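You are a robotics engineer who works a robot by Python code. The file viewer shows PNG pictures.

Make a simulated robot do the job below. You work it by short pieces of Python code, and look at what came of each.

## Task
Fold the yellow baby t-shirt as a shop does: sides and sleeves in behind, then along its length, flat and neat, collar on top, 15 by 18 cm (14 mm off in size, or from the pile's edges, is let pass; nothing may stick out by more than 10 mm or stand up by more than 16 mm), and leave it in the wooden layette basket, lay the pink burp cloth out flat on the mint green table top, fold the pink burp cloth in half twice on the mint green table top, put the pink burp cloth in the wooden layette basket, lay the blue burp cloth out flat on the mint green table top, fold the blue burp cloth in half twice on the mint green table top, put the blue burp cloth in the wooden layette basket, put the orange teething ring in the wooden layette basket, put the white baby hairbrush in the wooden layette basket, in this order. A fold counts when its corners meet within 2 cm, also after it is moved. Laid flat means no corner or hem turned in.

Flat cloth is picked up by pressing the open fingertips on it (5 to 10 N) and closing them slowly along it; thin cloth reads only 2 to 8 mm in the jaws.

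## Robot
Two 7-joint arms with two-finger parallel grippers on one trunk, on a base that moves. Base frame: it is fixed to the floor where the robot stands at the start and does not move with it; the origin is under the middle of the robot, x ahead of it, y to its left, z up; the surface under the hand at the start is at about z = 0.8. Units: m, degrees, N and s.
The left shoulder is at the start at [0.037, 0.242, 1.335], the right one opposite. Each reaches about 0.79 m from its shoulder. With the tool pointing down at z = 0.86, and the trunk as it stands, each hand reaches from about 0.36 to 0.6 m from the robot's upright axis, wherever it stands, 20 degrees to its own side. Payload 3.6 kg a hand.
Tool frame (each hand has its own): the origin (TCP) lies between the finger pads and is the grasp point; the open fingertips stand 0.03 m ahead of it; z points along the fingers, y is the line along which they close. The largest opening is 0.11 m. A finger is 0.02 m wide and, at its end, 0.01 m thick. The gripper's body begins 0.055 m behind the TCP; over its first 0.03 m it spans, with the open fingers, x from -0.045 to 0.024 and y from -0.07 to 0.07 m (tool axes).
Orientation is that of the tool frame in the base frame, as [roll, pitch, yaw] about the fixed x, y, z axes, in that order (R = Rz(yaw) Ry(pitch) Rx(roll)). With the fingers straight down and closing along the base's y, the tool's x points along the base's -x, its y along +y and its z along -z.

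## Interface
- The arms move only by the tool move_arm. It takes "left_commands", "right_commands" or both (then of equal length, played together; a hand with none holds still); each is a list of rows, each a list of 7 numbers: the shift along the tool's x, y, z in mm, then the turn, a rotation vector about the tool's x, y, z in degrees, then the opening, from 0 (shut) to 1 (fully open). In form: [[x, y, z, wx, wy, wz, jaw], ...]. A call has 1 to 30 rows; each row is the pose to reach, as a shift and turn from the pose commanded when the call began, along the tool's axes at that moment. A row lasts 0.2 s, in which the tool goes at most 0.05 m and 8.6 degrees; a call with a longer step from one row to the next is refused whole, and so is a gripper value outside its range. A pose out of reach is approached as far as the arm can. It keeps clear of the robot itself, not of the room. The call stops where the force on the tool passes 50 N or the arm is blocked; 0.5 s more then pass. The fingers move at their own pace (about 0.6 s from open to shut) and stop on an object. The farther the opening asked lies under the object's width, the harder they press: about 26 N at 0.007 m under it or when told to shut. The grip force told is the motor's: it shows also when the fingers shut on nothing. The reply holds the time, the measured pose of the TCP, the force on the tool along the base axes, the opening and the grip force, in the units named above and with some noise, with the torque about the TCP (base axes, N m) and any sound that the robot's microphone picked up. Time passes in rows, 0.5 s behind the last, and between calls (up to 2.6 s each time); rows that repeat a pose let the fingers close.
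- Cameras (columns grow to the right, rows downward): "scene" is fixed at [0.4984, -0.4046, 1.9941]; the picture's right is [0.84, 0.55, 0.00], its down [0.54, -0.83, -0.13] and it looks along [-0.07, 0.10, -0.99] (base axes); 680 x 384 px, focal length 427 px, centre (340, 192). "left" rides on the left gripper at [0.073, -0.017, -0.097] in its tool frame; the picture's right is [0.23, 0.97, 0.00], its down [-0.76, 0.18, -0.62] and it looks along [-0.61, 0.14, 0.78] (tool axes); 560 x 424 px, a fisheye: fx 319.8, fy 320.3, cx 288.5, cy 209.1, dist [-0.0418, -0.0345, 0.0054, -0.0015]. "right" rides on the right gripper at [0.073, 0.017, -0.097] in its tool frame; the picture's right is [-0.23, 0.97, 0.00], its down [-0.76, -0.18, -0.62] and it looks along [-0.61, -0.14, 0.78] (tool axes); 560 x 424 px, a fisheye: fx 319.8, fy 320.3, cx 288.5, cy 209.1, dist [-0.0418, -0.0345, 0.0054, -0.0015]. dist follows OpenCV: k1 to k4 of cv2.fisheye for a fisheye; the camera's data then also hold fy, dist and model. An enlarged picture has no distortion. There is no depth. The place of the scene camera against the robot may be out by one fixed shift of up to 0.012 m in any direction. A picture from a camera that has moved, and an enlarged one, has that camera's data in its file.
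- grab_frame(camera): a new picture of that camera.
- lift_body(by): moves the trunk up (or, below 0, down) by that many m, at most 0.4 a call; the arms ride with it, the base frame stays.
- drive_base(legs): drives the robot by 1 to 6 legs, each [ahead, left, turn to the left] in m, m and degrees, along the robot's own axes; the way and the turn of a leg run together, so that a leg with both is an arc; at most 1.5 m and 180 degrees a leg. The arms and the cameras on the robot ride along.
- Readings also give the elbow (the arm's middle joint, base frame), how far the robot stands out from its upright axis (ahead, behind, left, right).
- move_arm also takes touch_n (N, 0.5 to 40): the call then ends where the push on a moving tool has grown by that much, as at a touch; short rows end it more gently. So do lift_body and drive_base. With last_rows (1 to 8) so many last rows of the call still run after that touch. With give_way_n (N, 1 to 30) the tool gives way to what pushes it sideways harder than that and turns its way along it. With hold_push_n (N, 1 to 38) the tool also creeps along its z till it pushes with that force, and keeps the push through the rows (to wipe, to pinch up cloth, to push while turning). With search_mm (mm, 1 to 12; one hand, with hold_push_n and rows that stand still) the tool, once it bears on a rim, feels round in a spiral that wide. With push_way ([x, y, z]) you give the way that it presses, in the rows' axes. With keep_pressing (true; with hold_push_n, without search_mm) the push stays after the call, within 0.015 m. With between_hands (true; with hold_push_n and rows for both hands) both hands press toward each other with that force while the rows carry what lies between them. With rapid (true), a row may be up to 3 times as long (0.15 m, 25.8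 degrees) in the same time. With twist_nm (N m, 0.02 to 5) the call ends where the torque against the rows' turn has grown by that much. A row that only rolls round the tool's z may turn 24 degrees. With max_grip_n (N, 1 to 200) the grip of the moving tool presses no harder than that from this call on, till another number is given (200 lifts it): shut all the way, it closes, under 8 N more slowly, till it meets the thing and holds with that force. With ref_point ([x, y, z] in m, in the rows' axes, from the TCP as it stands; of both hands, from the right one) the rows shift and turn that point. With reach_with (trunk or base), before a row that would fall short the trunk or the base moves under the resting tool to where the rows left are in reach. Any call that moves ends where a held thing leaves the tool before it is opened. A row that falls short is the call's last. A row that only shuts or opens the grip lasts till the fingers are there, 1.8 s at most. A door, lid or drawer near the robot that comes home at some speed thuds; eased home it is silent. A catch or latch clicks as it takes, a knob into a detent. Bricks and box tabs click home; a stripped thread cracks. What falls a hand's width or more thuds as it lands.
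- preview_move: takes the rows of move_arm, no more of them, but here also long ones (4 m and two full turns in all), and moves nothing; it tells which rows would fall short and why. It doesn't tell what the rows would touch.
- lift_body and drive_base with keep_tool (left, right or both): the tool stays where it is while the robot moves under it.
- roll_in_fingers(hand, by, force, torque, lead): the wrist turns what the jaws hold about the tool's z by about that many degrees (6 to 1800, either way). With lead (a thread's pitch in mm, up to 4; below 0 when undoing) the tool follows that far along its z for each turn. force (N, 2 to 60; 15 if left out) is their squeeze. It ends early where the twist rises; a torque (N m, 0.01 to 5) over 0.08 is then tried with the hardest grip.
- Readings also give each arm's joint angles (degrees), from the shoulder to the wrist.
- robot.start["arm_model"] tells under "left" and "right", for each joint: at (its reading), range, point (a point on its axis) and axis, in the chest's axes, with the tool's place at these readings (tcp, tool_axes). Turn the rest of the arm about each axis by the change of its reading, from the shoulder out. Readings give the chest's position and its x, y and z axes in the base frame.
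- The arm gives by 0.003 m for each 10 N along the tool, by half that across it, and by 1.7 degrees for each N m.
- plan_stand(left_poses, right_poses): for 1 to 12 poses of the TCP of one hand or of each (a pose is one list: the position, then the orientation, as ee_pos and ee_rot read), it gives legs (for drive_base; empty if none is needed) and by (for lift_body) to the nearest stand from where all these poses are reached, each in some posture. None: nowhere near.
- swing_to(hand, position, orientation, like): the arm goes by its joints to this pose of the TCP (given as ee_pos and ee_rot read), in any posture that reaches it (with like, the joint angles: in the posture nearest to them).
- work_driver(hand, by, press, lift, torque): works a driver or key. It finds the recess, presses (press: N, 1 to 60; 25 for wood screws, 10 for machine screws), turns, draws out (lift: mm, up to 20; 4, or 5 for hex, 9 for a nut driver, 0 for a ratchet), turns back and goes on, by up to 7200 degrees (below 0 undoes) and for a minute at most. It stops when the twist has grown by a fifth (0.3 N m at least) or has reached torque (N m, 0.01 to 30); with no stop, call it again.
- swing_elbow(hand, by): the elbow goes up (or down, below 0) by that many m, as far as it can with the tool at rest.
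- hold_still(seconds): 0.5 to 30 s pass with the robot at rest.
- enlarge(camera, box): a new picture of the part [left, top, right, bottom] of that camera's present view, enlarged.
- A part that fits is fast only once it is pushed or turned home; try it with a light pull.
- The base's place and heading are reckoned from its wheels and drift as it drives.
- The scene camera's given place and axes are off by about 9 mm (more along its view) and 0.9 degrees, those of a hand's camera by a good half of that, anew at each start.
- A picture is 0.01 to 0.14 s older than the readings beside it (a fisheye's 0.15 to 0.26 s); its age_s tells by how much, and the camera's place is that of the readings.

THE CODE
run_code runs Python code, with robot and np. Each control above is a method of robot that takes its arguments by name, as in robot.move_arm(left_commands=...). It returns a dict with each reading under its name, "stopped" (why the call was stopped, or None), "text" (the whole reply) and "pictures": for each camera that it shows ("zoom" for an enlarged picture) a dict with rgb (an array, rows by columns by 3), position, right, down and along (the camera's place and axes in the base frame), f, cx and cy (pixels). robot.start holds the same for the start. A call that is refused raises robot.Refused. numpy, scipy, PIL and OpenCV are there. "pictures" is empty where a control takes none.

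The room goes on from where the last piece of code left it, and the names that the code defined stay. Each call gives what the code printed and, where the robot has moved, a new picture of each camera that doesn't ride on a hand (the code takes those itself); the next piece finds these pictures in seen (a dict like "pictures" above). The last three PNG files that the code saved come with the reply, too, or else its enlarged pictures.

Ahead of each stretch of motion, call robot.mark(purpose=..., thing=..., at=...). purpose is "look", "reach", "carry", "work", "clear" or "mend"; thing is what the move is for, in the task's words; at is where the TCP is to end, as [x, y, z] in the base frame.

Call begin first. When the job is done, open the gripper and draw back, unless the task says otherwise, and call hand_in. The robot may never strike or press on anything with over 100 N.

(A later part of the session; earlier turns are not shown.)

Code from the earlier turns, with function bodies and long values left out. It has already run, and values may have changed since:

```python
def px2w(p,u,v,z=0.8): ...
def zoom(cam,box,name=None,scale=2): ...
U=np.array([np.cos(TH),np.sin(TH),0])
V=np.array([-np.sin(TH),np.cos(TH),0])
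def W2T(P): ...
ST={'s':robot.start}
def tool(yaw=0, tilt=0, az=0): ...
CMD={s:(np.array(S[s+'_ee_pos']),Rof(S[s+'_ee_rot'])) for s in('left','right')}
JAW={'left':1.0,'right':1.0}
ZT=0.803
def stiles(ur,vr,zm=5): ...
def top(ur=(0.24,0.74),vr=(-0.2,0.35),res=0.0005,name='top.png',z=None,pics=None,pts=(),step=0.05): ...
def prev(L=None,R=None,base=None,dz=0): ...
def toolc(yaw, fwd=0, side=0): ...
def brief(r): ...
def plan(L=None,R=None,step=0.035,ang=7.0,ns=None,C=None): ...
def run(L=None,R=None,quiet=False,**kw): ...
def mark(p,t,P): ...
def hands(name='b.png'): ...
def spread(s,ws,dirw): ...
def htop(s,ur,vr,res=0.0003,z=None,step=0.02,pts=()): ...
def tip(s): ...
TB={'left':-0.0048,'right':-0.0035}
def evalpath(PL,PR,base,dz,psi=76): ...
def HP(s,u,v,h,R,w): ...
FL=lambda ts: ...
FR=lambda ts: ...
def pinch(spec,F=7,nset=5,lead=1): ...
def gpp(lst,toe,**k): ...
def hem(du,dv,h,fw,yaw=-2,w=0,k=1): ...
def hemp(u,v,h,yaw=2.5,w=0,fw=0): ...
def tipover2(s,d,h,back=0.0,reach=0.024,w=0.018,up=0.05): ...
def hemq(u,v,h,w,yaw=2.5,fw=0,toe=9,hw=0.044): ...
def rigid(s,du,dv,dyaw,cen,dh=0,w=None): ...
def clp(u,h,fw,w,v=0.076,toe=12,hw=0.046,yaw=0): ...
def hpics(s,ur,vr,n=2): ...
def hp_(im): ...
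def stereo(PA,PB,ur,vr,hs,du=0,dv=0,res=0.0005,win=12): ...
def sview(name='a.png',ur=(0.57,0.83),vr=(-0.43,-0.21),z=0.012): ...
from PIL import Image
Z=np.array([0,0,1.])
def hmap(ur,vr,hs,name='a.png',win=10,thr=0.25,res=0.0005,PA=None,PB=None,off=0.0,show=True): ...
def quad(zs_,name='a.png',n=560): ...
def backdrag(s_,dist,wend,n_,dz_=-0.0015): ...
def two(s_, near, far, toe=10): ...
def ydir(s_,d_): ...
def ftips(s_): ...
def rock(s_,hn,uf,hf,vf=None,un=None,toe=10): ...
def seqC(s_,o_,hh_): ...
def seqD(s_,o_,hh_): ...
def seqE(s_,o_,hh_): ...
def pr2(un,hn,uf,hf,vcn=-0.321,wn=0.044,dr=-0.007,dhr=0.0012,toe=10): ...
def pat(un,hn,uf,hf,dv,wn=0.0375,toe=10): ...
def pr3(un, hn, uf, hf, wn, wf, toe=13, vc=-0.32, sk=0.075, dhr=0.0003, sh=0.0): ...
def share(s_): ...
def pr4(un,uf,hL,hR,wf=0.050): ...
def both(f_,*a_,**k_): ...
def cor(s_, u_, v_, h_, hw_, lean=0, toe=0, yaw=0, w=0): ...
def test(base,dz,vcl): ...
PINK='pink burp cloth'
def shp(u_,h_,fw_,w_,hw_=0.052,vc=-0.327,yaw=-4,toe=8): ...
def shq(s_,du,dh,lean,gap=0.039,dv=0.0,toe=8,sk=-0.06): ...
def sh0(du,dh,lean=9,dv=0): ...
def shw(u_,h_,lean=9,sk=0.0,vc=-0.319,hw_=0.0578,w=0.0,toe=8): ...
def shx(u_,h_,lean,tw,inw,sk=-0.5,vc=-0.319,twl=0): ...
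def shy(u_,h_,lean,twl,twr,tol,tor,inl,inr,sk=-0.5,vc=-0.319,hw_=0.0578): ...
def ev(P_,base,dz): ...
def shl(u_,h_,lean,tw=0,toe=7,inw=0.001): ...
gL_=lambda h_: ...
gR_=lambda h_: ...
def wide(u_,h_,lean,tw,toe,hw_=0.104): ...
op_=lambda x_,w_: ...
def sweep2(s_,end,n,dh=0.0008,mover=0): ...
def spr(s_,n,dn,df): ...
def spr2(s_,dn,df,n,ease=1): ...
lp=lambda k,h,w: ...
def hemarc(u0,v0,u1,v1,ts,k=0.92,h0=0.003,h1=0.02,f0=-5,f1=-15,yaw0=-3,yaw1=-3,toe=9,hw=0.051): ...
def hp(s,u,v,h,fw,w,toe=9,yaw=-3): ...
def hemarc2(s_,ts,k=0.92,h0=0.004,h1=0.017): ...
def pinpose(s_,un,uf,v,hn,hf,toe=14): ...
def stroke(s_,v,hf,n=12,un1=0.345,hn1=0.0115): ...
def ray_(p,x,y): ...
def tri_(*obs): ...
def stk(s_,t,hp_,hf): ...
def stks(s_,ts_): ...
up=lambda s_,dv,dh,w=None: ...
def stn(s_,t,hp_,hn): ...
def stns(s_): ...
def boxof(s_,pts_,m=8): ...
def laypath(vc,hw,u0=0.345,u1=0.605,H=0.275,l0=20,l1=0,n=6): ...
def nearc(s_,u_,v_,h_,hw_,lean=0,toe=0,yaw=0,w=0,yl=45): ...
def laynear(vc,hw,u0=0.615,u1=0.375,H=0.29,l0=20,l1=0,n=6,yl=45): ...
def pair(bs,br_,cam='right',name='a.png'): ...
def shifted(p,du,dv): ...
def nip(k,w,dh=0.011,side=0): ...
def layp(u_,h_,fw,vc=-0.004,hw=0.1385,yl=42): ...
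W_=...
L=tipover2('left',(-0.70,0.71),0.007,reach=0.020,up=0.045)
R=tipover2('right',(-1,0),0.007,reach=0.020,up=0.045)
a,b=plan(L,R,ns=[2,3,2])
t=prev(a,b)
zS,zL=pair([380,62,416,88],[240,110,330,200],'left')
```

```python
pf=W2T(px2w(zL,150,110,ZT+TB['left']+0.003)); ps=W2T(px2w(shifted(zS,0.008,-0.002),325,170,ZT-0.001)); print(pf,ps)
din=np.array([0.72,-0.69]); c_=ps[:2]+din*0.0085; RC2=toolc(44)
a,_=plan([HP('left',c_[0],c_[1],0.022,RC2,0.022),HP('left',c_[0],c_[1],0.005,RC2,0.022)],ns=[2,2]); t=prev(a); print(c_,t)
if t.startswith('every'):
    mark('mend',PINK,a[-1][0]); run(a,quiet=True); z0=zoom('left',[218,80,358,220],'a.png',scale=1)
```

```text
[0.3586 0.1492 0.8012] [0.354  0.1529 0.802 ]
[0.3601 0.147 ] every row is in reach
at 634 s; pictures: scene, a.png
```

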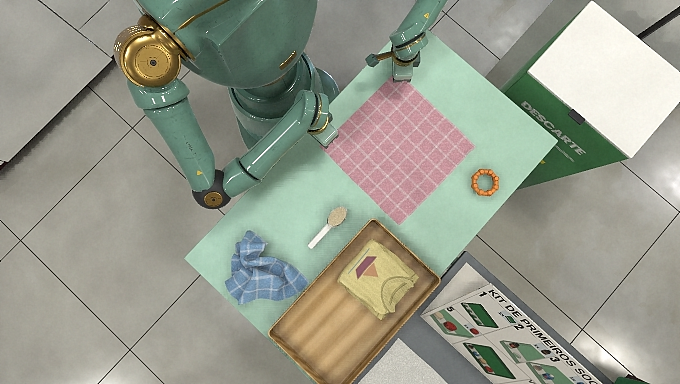

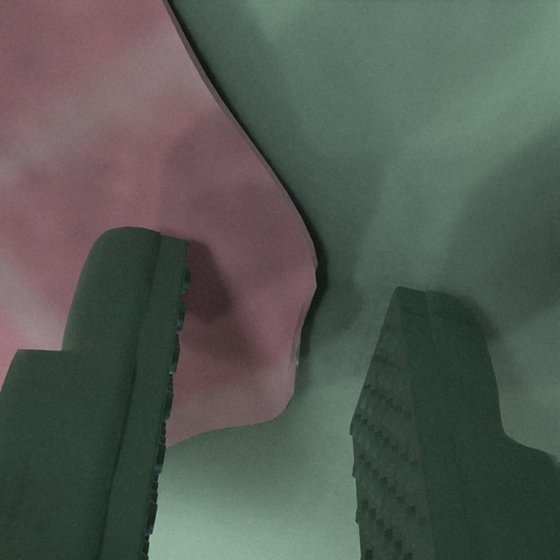

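```python
JAW['left']=0.022/0.11
r=pinch({'left':din[0]*U+din[1]*V},nset=4); z0=zoom('left',[218,80,358,220])
tl=tip('left'); c_=tl[:2]
a,_=plan([HP('left',c_[0]+din[0]*0.004,c_[1]+din[1]*0.004,0.017,RC2,0)],ns=[3]); run(a,quiet=True); z1=zoom('left',[218,80,358,220])
run(spread('left',[0.014,0.026,0.036,0.036],-din[0]*U-din[1]*V)); z2=zoom('left',[198,60,378,240]); quad([z0,z1,z2],'a.png',500)
```

```text
t 640.5 stopped: None
 left: tip uvh [ 0.3669  0.1402 -0.0037] F [-0.7, 0.0, 6.5] w 0.0024 g 5.8 q [  88   46 -119  119   86  -74  145] elbow [0.3  0.38 1.16]
 right: tip uvh [ 0.3304 -0.1437  0.0413] F [-0.8, 0.2, 0.4] w 0.0179 g 0.1 q [  50   27  -73  124   96 -133   43] elbow [ 0.27 -0.42  1.01]
 base [-0.    -0.065] -0.6 chest z 1.2144
  ["left joints allow a turn about the tool's z of: [320.0, -20.0]"]
t 642.8 stopped: None
 left: tip uvh [0.3566 0.1506 0.0094] F [0.4, -0.1, -0.4] w 0.0364 g 0.1 q [  90   49 -120  122   87  -76  146] elbow [0.29 0.4  1.17]
 right: tip uvh [ 0.3306 -0.1436  0.0413] F [-0.9, 0.3, 0.4] w 0.0179 g 0.0 q [  50   27  -73  124   96 -133   43] elbow [ 0.27 -0.42  1.01]
 base [-0.    -0.065] -0.6 chest z 1.2144
  ["left joints allow a turn about the tool's z of: [320.0, -20.0]"]
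at 643 s; pictures: scene, a.png
```

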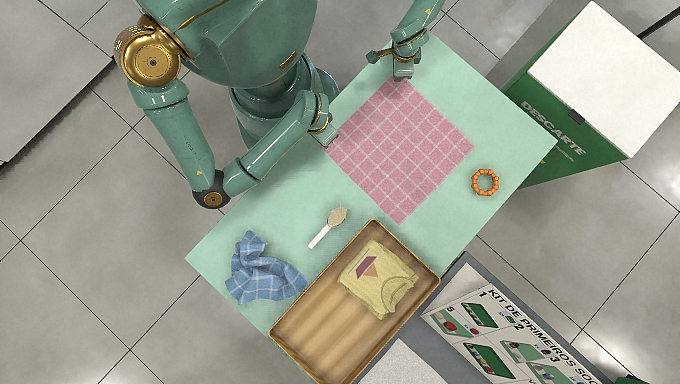

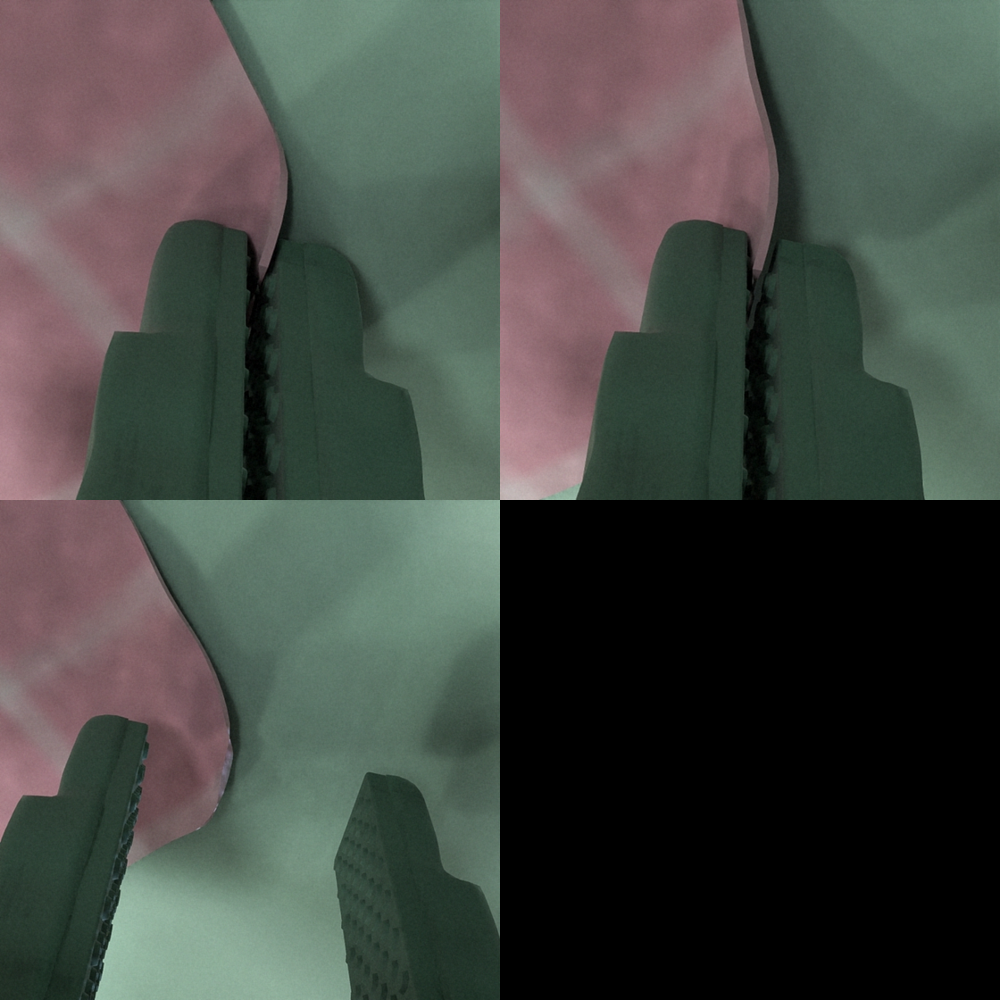

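```python
P_=hands('b.png'); bx=boxof('right',[(0.335,0.12,0),(0.385,0.17,0.015)],4)
zs=[zoom('left',[235,130,305,200]),zoom('scene',[384,68,408,88]),zoom('right',bx)]; quad(zs,'a.png',560)
```

```text
right [[339. 344.]
 [304. 372.]]
at 643 s; pictures: b.png, a.png
```

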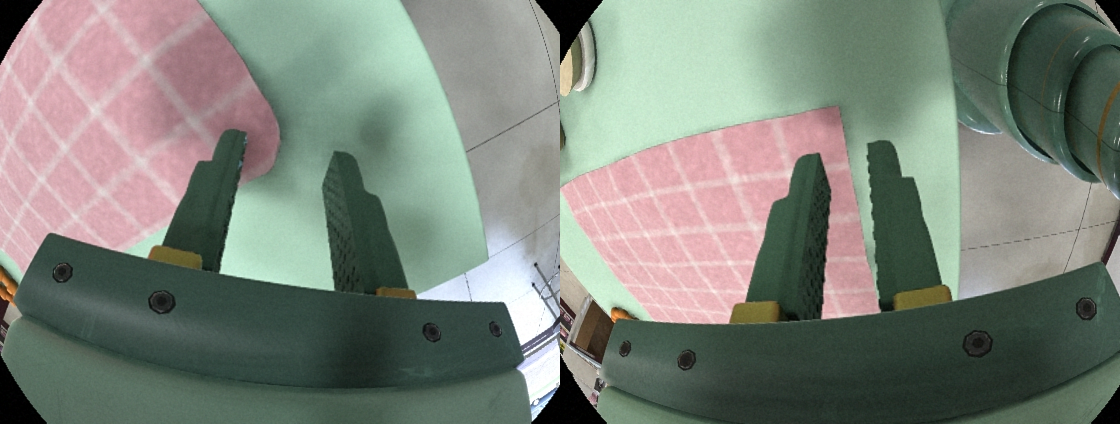

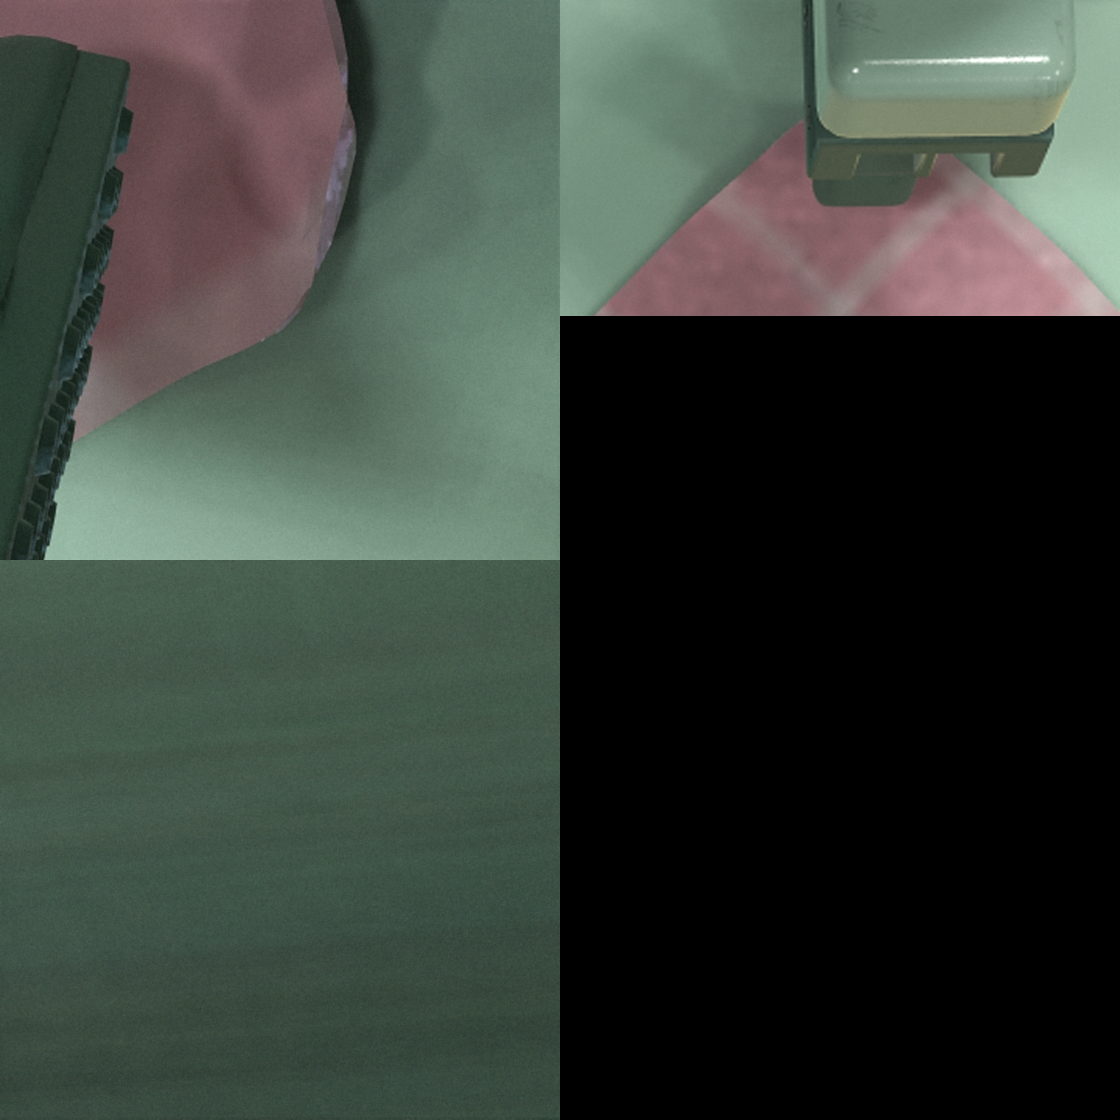

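```python
RV=tool(44,28,-44)
a,_=plan([HP('left',0.322,0.190,0.022,RV,0.05)],ns=[5]); t=prev(a); print(t)
if t.startswith('every'):
    mark('look',PINK,a[-1][0]); run(a); P_=hands('b.png'); bx=boxof('left',[(0.345,0.135,0),(0.375,0.165,0.012),(0.345,0.165,0),(0.375,0.135,0.01)],6)
    zS,zL=pair([382,66,412,90],bx,'left')
```

```text
every row is in reach
t 644.2 stopped: None
 left: tip uvh [0.3225 0.1894 0.0173] F [0.4, -0.4, -0.6] w 0.0504 g 0.0 q [  76   80 -118  136   40  -42  136] elbow [0.14 0.48 1.17]
 right: tip uvh [ 0.3306 -0.1437  0.0412] F [-0.6, 0.0, 0.3] w 0.0179 g 0.0 q [  50   27  -73  124   96 -133   43] elbow [ 0.27 -0.42  1.01]
 base [-0.    -0.065] -0.6 chest z 1.2144
  ["left joints allow a turn about the tool's z of: [320.0, -40.0]"]
left [[226.  79.]
 [204. 153.]
 [251. 126.]
 [182. 107.]]
(384, 680, 3) (560, 560, 3)
at 644 s; pictures: scene, b.png, a.png
```

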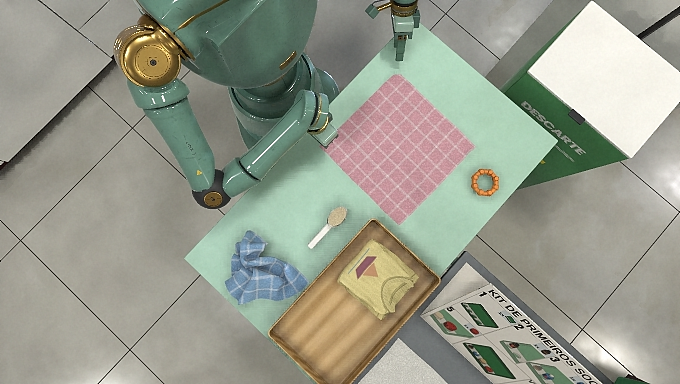

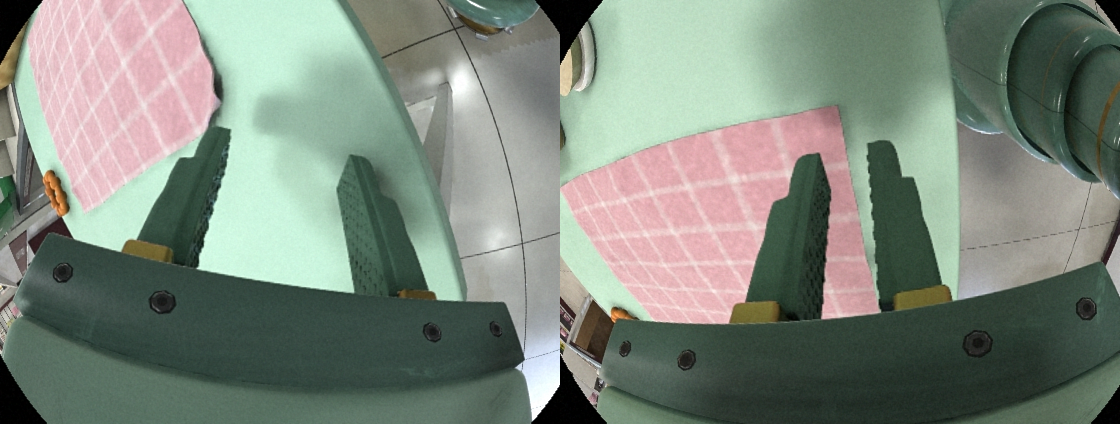

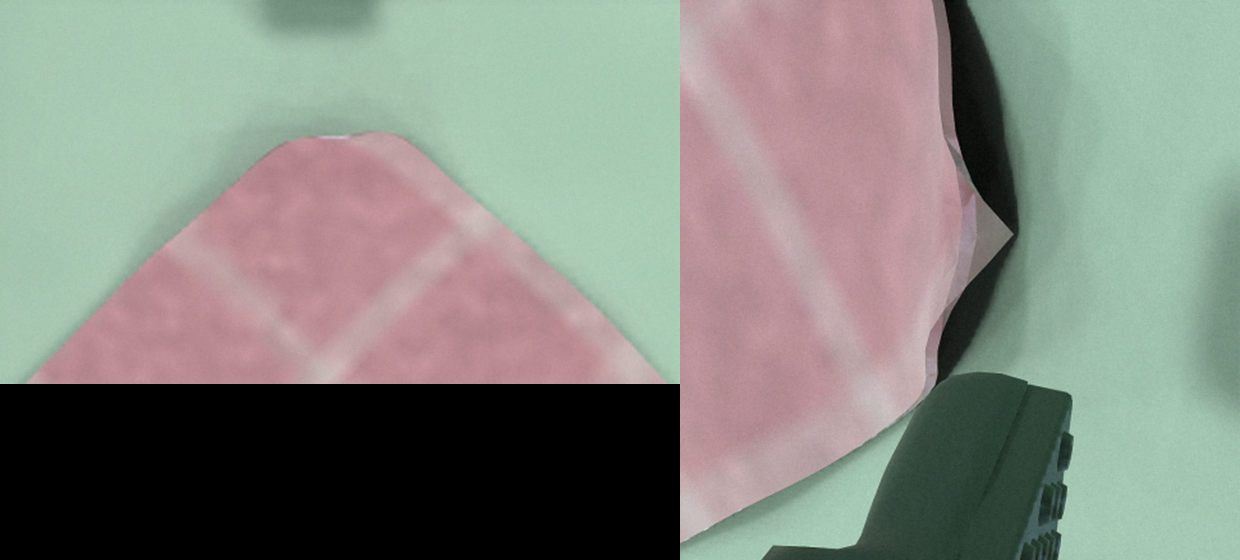

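```python
import linecache
brief(ST['s'])
top((0.28,0.70),(-0.22,0.22),0.0005,'top.png',step=0.05,pics=stiles((0.28,0.70),(-0.22,0.22),4))
p=robot.grab_frame(camera='left')['pictures']['left']; Image.fromarray(p['rgb']).resize((1120,848)).save('l.png')
```

```text
t 644.2 stopped: None
 left: tip uvh [0.3225 0.1894 0.0173] F [0.4, -0.4, -0.6] w 0.0504 g 0.0 q [  76   80 -118  136   40  -42  136] elbow [0.14 0.48 1.17]
 right: tip uvh [ 0.3306 -0.1437  0.0412] F [-0.6, 0.0, 0.3] w 0.0179 g 0.0 q [  50   27  -73  124   96 -133   43] elbow [ 0.27 -0.42  1.01]
 base [-0.    -0.065] -0.6 chest z 1.2144
  ["left joints allow a turn about the tool's z of: [320.0, -40.0]"]
at 644 s; pictures: top.png, l.png
```

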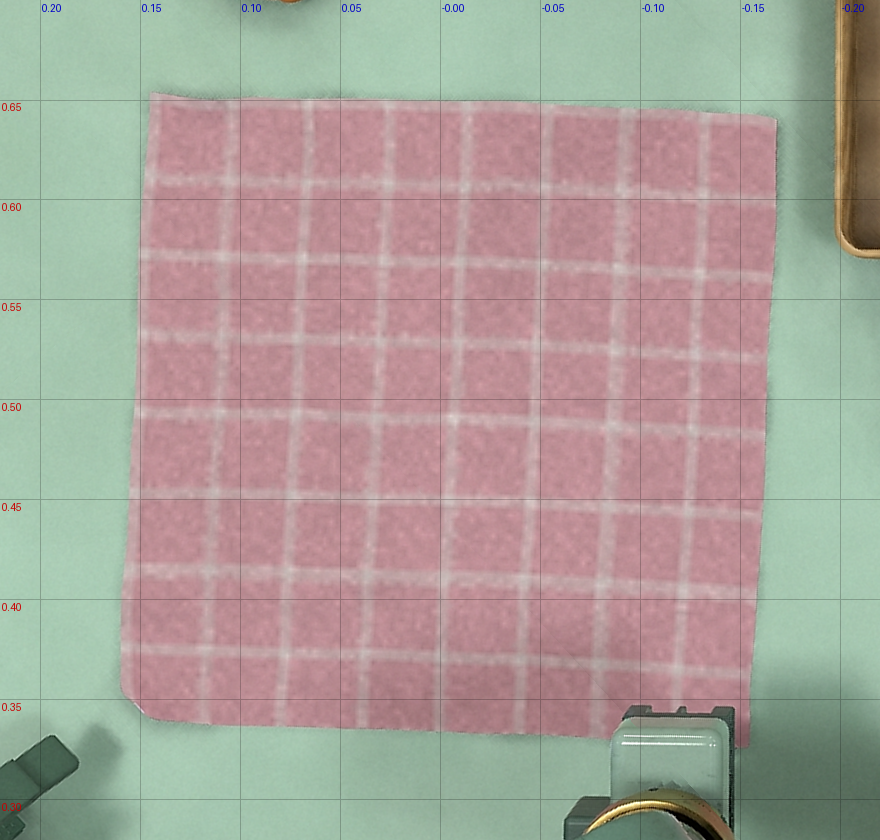

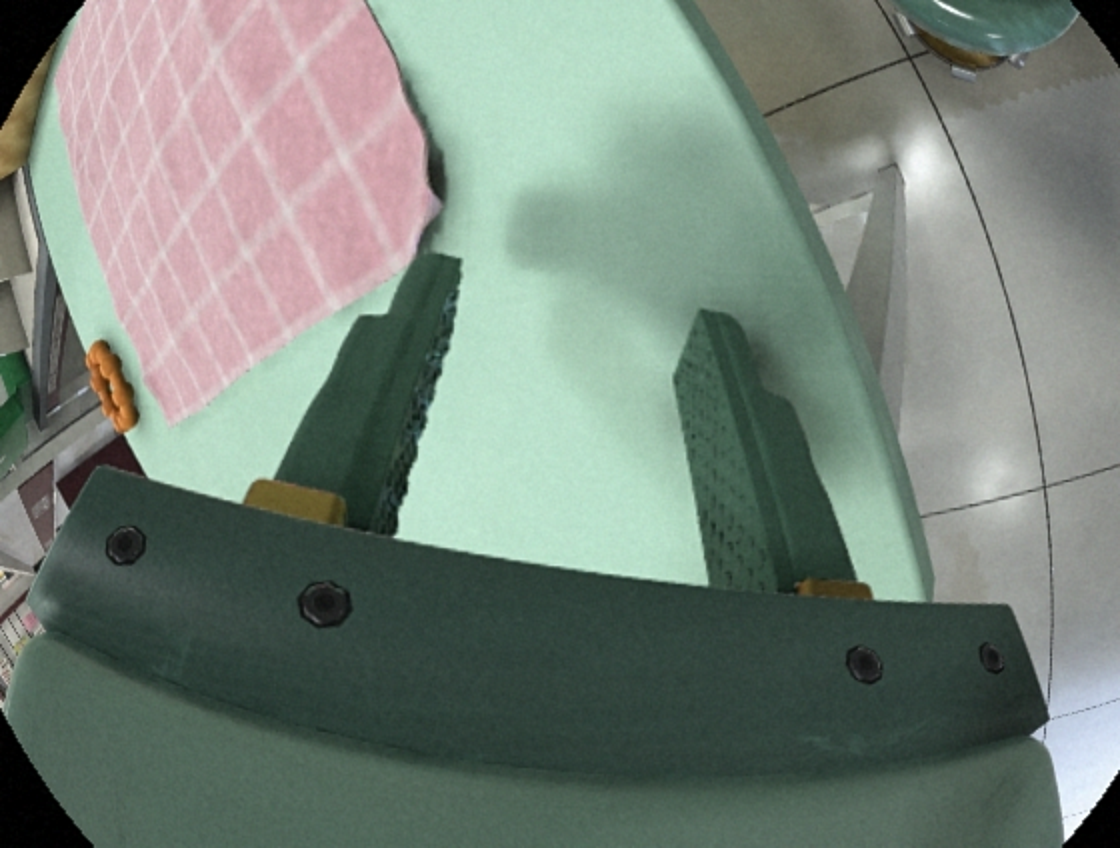

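```python
z=zoom('left',[175,55,265,145],'a.png',2)
Image.fromarray(htop('left',(0.32,0.42),(0.09,0.19),0.0002,step=0.01)).save('b.png')
top((0.31,0.41),(0.09,0.19),0.0002,'top.png',step=0.01,pics=stiles((0.31,0.41),(0.09,0.19),6))
```

```text
at 644 s; pictures: a.png, b.png, top.png
```

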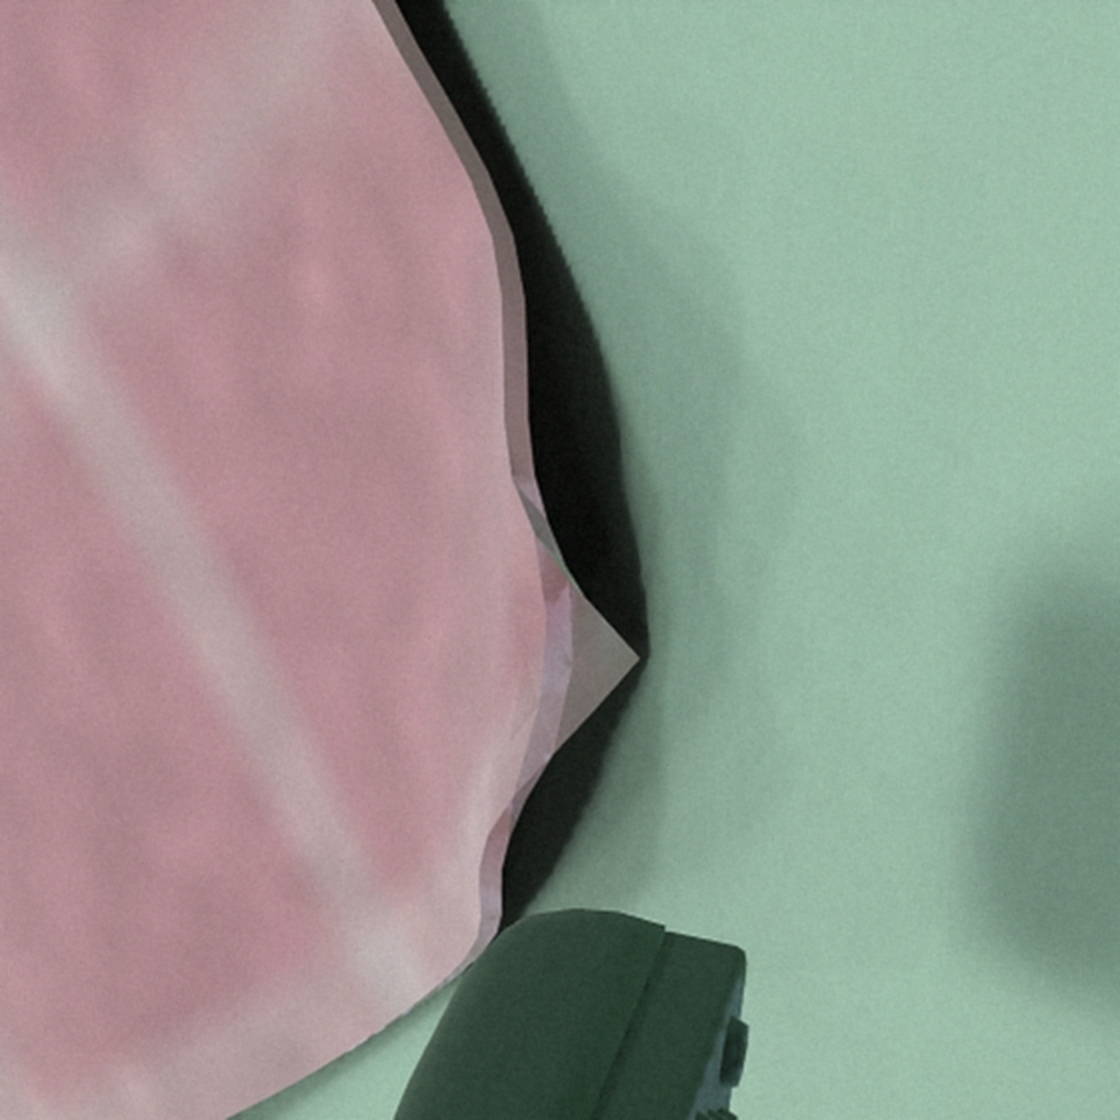

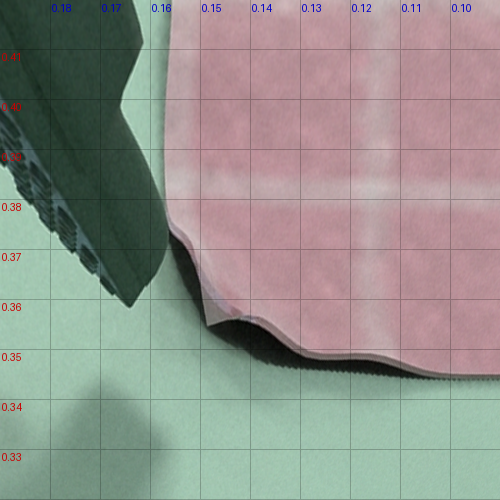

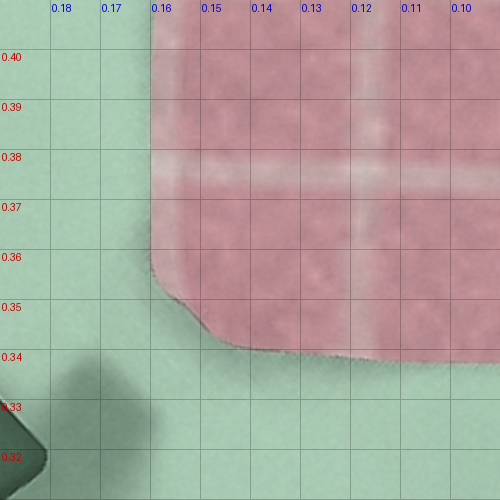

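```python
din=np.array([0.72,-0.69]); fc=np.array([0.356,0.148])
def LP(d,h,lean): 
    q=fc+d*din; return HP('left',q[0],q[1],h,tool(44,lean,-44),0)
mark('mend','pink burp cloth',LP(0.008,0.001,0)[0])
a,b=plan([LP(-0.020,0.019,14),LP(-0.012,0.015,7),LP(-0.006,0.011,3),LP(-0.002,0.008,0),LP(0.002,0.005,0),LP(0.006,0.0025,0),LP(0.008,0.001,0)],None,ns=[3,1,1,1,1,1,1])
print(prev(a,None))
r=run(a,None)
z=zoom('left',[200,60,380,240],'a.png',1.5)
top((0.31,0.43),(0.07,0.19),0.0002,'top.png',step=0.01,pics=stiles((0.31,0.43),(0.07,0.19),6))
```

```text
every row is in reach
t 646.3 stopped: None
 left: tip uvh [ 0.3615  0.1432 -0.0029] F [-0.4, 0.3, 1.6] w 0.0 g 18.1 q [  88   47 -119  120   85  -75  146] elbow [0.29 0.39 1.16]
 right: tip uvh [ 0.3304 -0.1436  0.0414] F [-0.6, 0.0, 0.4] w 0.0179 g 0.0 q [  50   27  -73  124   96 -133   43] elbow [ 0.27 -0.42  1.01]
 base [-0.    -0.065] -0.6 chest z 1.2147
  ["left joints allow a turn about the tool's z of: [320.0, -20.0]"]
at 646 s; pictures: scene, a.png, top.png
```

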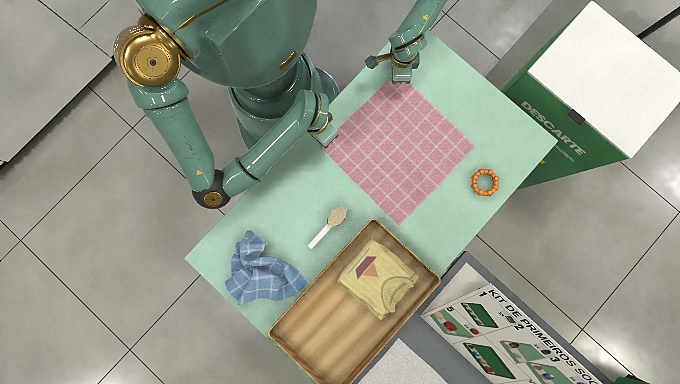

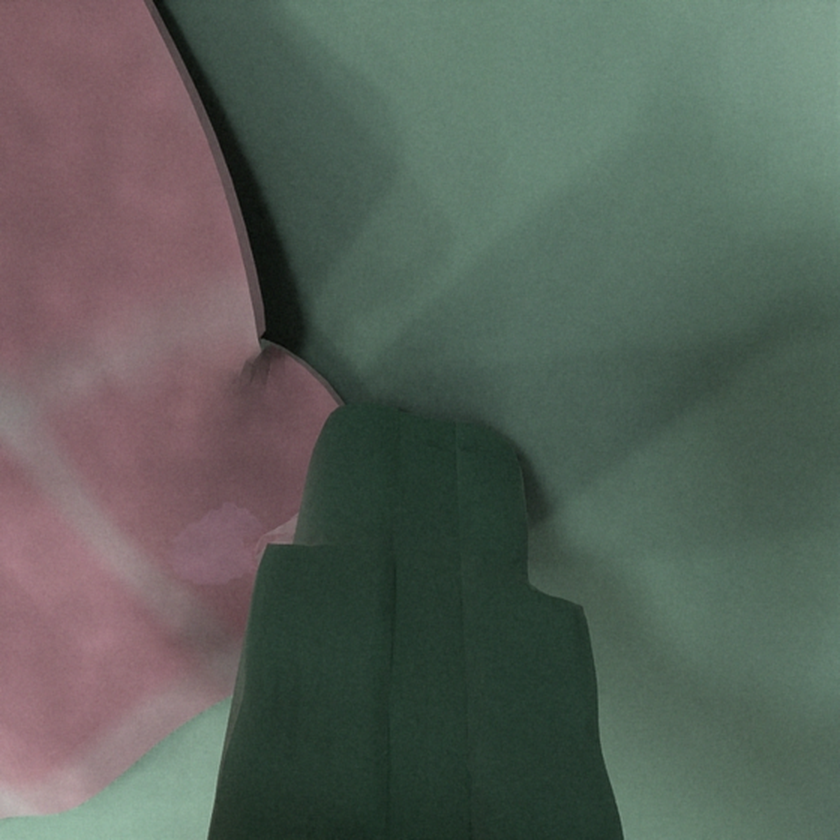

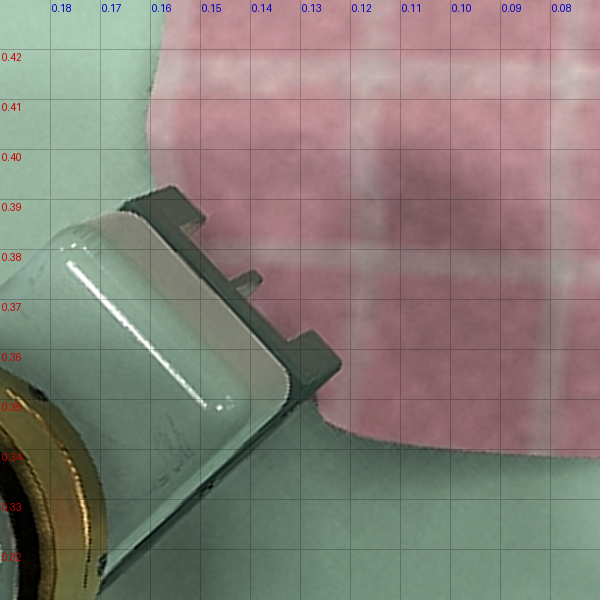

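```python
p,R=CMD['left']; dw=din[0]*U+din[1]*V
mark('mend','pink burp cloth',p-0.012*dw)
r=run([(p,R,0)]*3+[(p-dw*x,R,0) for x in(0.003,0.006,0.009,0.012,0.013)],None,hold_push_n=7)
z=zoom('left',[200,60,380,240],'a.png',1.2)
p,R=CMD['left']
a,b=plan([(p+0.008*Z,R,0),LP(-0.025,0.03,8)],None,ns=[1,2])
mark('clear','pink burp cloth',a[-1][0])
r=run(a,None)
z=zoom('left',[160,40,360,240],'b.png',1.5)
top((0.31,0.43),(0.07,0.19),0.0002,'top.png',step=0.01,pics=stiles((0.31,0.43),(0.07,0.19),6))
```

```text
t 648.4 stopped: None
 left: tip uvh [ 0.3532  0.1507 -0.0032] F [0.9, -1.6, 5.2] w 0.0 g 18.7 q [  87   50 -119  122   83  -75  146] elbow [0.29 0.4  1.16]
 right: tip uvh [ 0.3304 -0.1437  0.0413] F [-0.7, 0.2, 0.3] w 0.0179 g 0.1 q [  50   27  -73  124   96 -133   43] elbow [ 0.27 -0.42  1.01]
 base [-0.    -0.065] -0.6 chest z 1.2146
  ["left joints allow a turn about the tool's z of: [320.0, -20.0]"]
t 650.1 stopped: None
 left: tip uvh [0.3374 0.1664 0.0218] F [0.2, -0.2, -0.3] w 0.0 g 18.3 q [  88   61 -118  131   76  -71  144] elbow [0.24 0.44 1.17]
 right: tip uvh [ 0.3306 -0.1436  0.0413] F [-0.8, 0.1, 0.4] w 0.0179 g 0.0 q [  50   27  -73  124   96 -133   43] elbow [ 0.27 -0.42  1.01]
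 base [-0.    -0.065] -0.6 chest z 1.2146
  ["left joints allow a turn about the tool's z of: [320.0, -30.0]"]
at 650 s; pictures: scene, a.png, b.png, top.png
```

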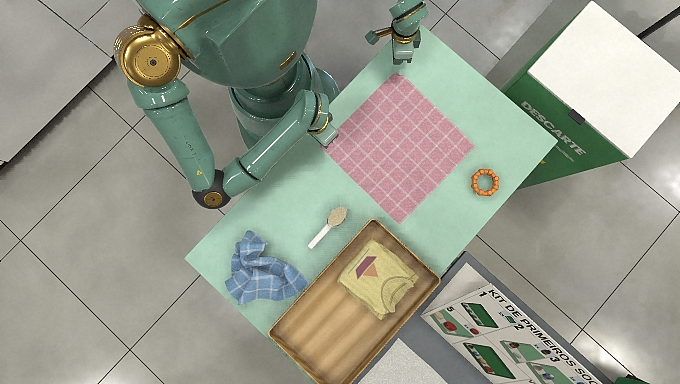

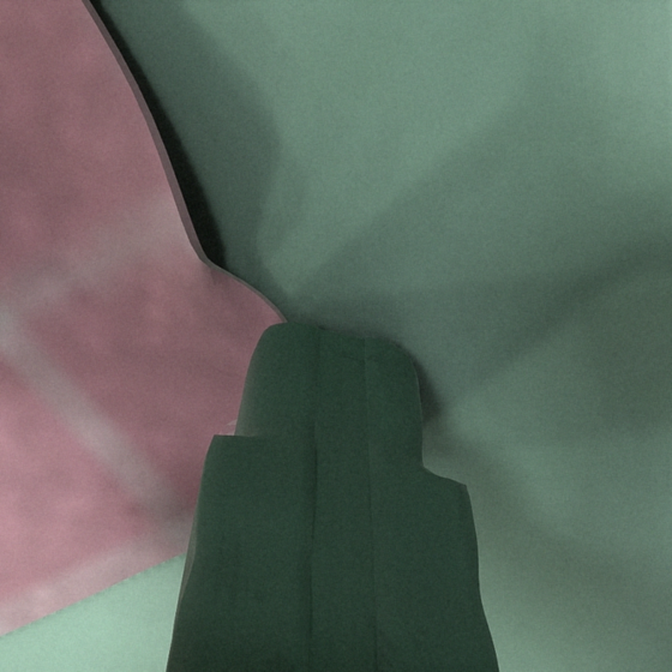

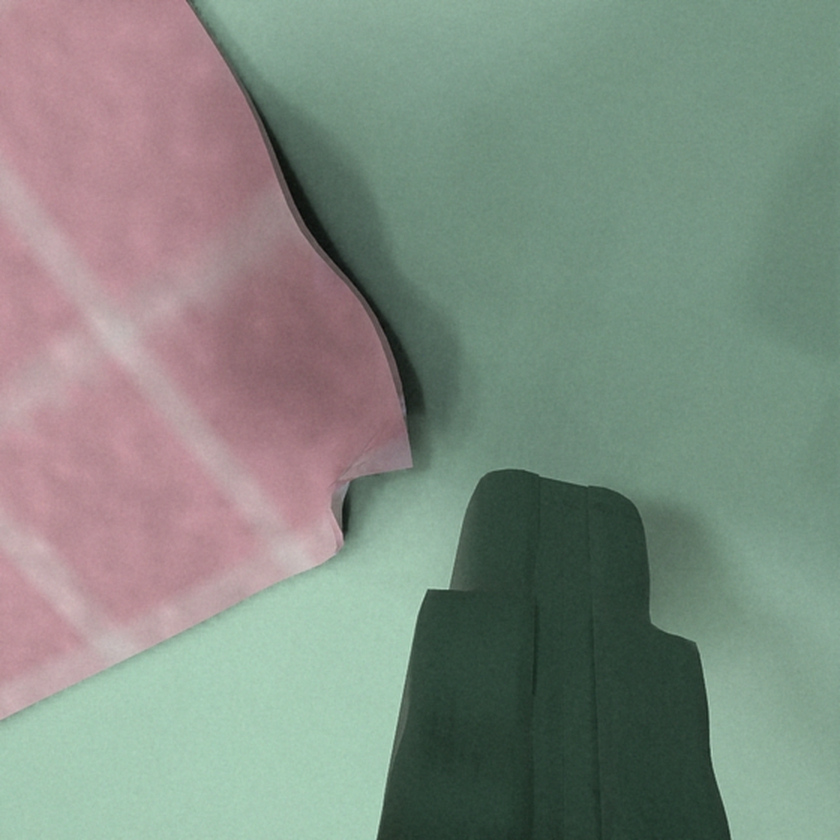

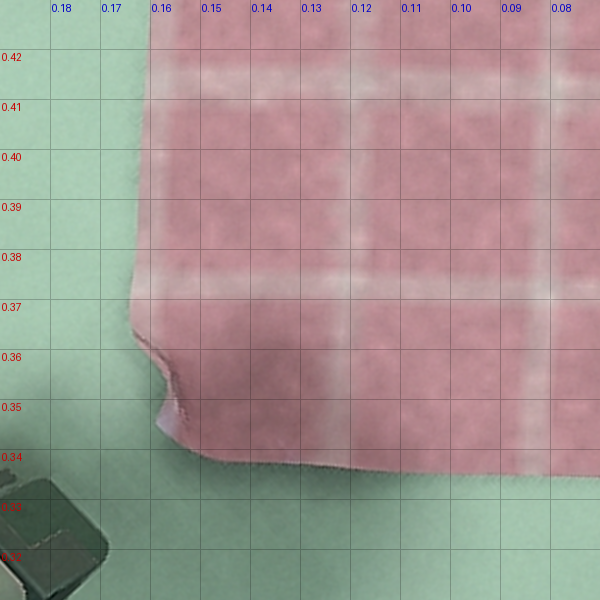

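```python
z=zoom('left',[215,115,285,185],'a.png',2)
P_=hands('b.png')
z=zoom('scene',[380,55,420,95],'c.png',2)
```

```text
at 650 s; pictures: a.png, b.png, c.png
```

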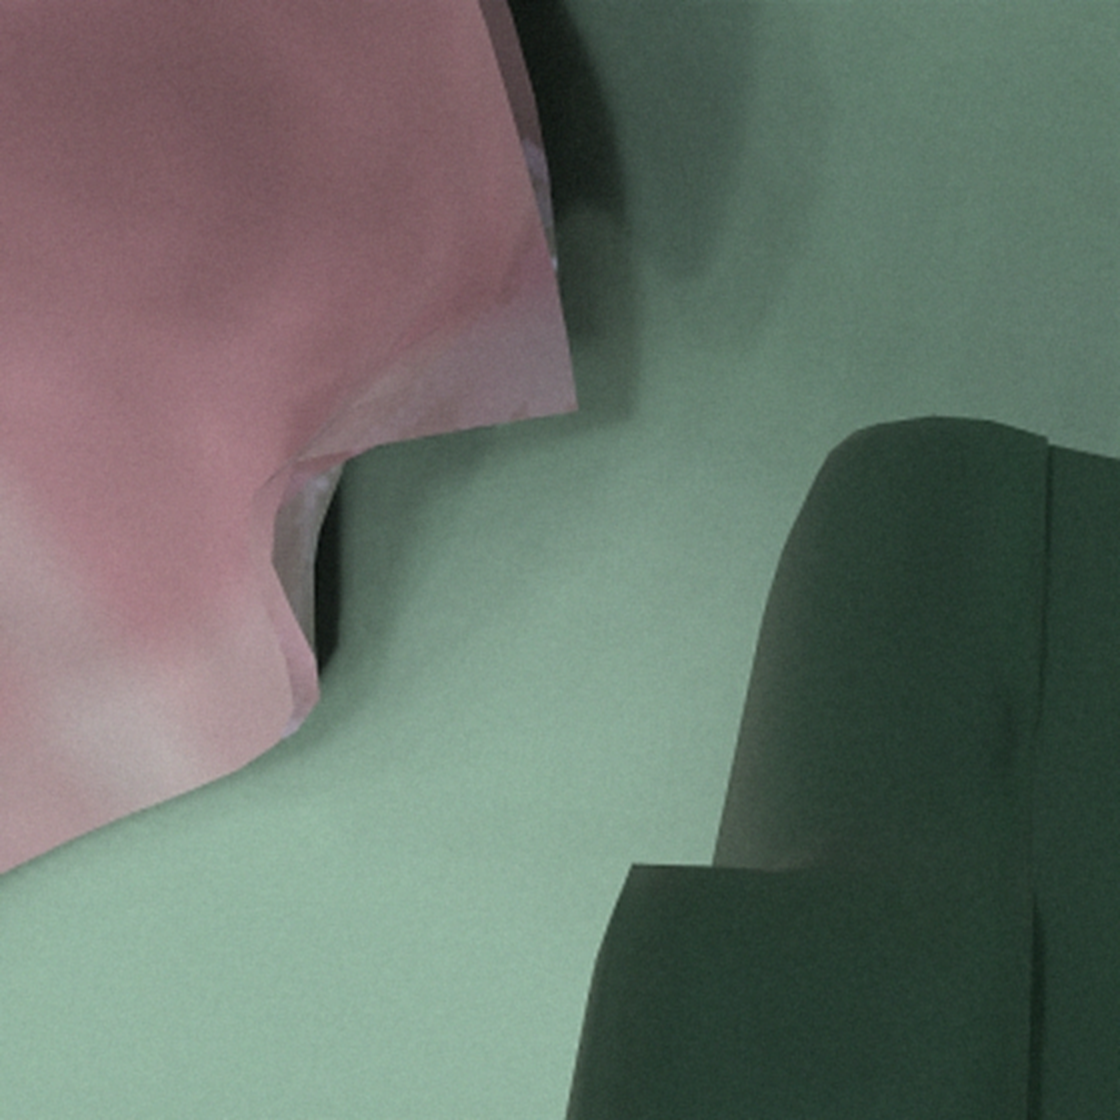

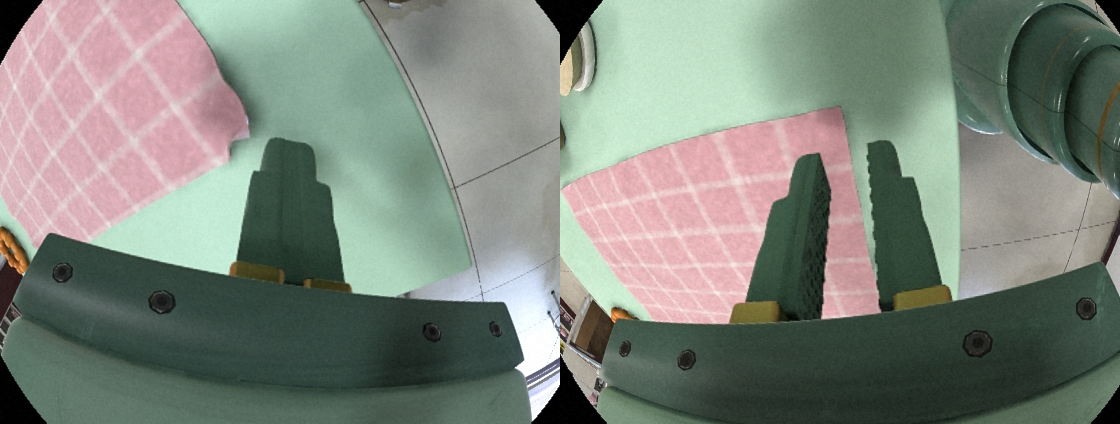

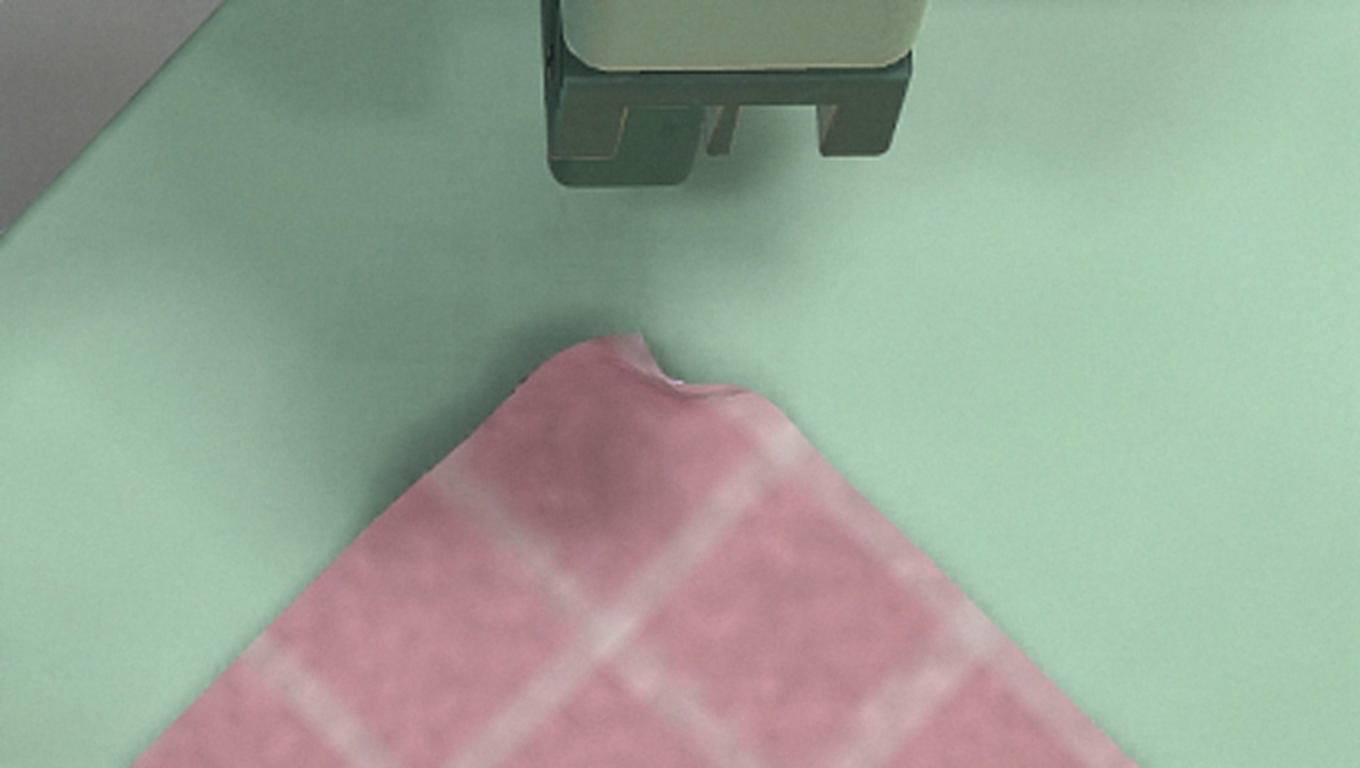

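```python
zS,zC=pair([385,60,415,90],[215,115,285,185],cam='left')
Image.fromarray(htop('left',(0.32,0.42),(0.10,0.19),0.00015,step=0.01)).save('b.png')
```

```text
(384, 680, 3) (560, 560, 3)
at 650 s; pictures: a.png, b.png
```

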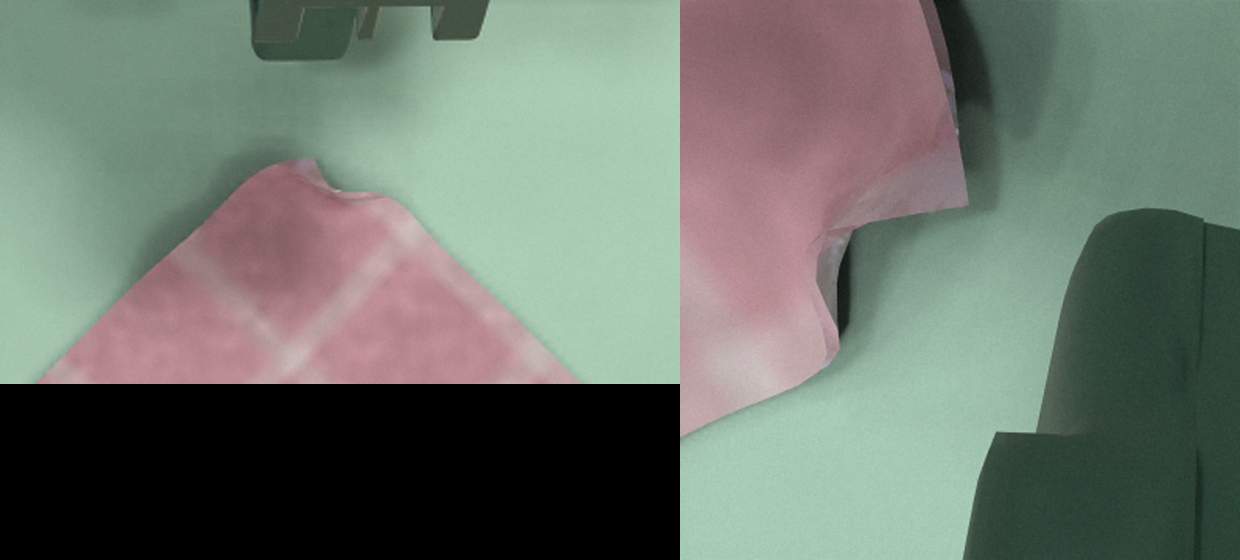

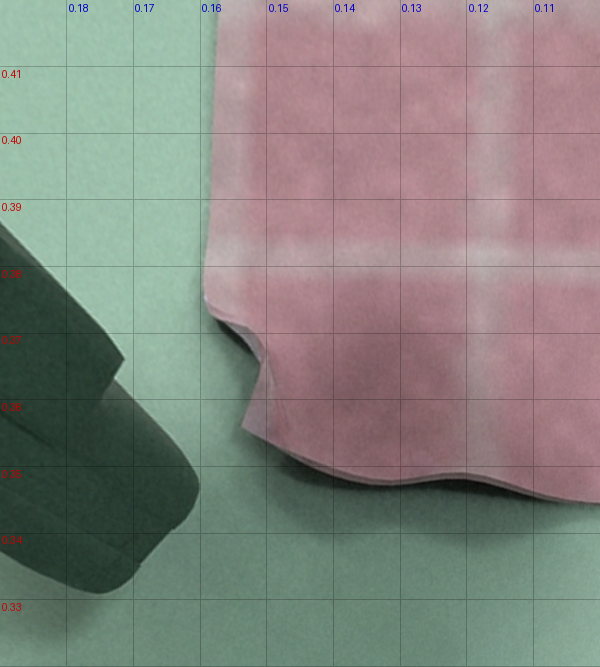

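```python
d2=np.array([-0.883,0.469]); o=np.array([0.3584,0.1517]); w=0.022; c=o-d2*(w/2+0.001)
Rr=toolc(62)
WPs=[HP('left',c[0]-0.003,c[1]+0.003,0.018,Rr,w),HP('left',c[0],c[1],0.003,Rr,w)]
mark('mend','pink burp cloth',WPs[-1][0])
a,b=plan(WPs,None,ns=[3,2]); print(prev(a,None))
r=run(a,None)
z=zoom('left',[200,60,380,240],'a.png',1.5)
```

```text
every row is in reach
t 651.5 stopped: None
 left: tip uvh [ 0.3691  0.1461 -0.0018] F [0.1, -0.1, -0.2] w 0.022 g 0.0 q [  86   48 -117  119   86  -76  162] elbow [0.29 0.39 1.16]
 right: tip uvh [ 0.3307 -0.1437  0.0413] F [-0.7, 0.0, 0.6] w 0.0179 g 0.1 q [  50   26  -73  124   96 -133   43] elbow [ 0.27 -0.42  1.01]
 base [-0.    -0.065] -0.6 chest z 1.2146
  ["left joints allow a turn about the tool's z of: [330.0, -10.0]"]
at 652 s; pictures: scene, a.png
```

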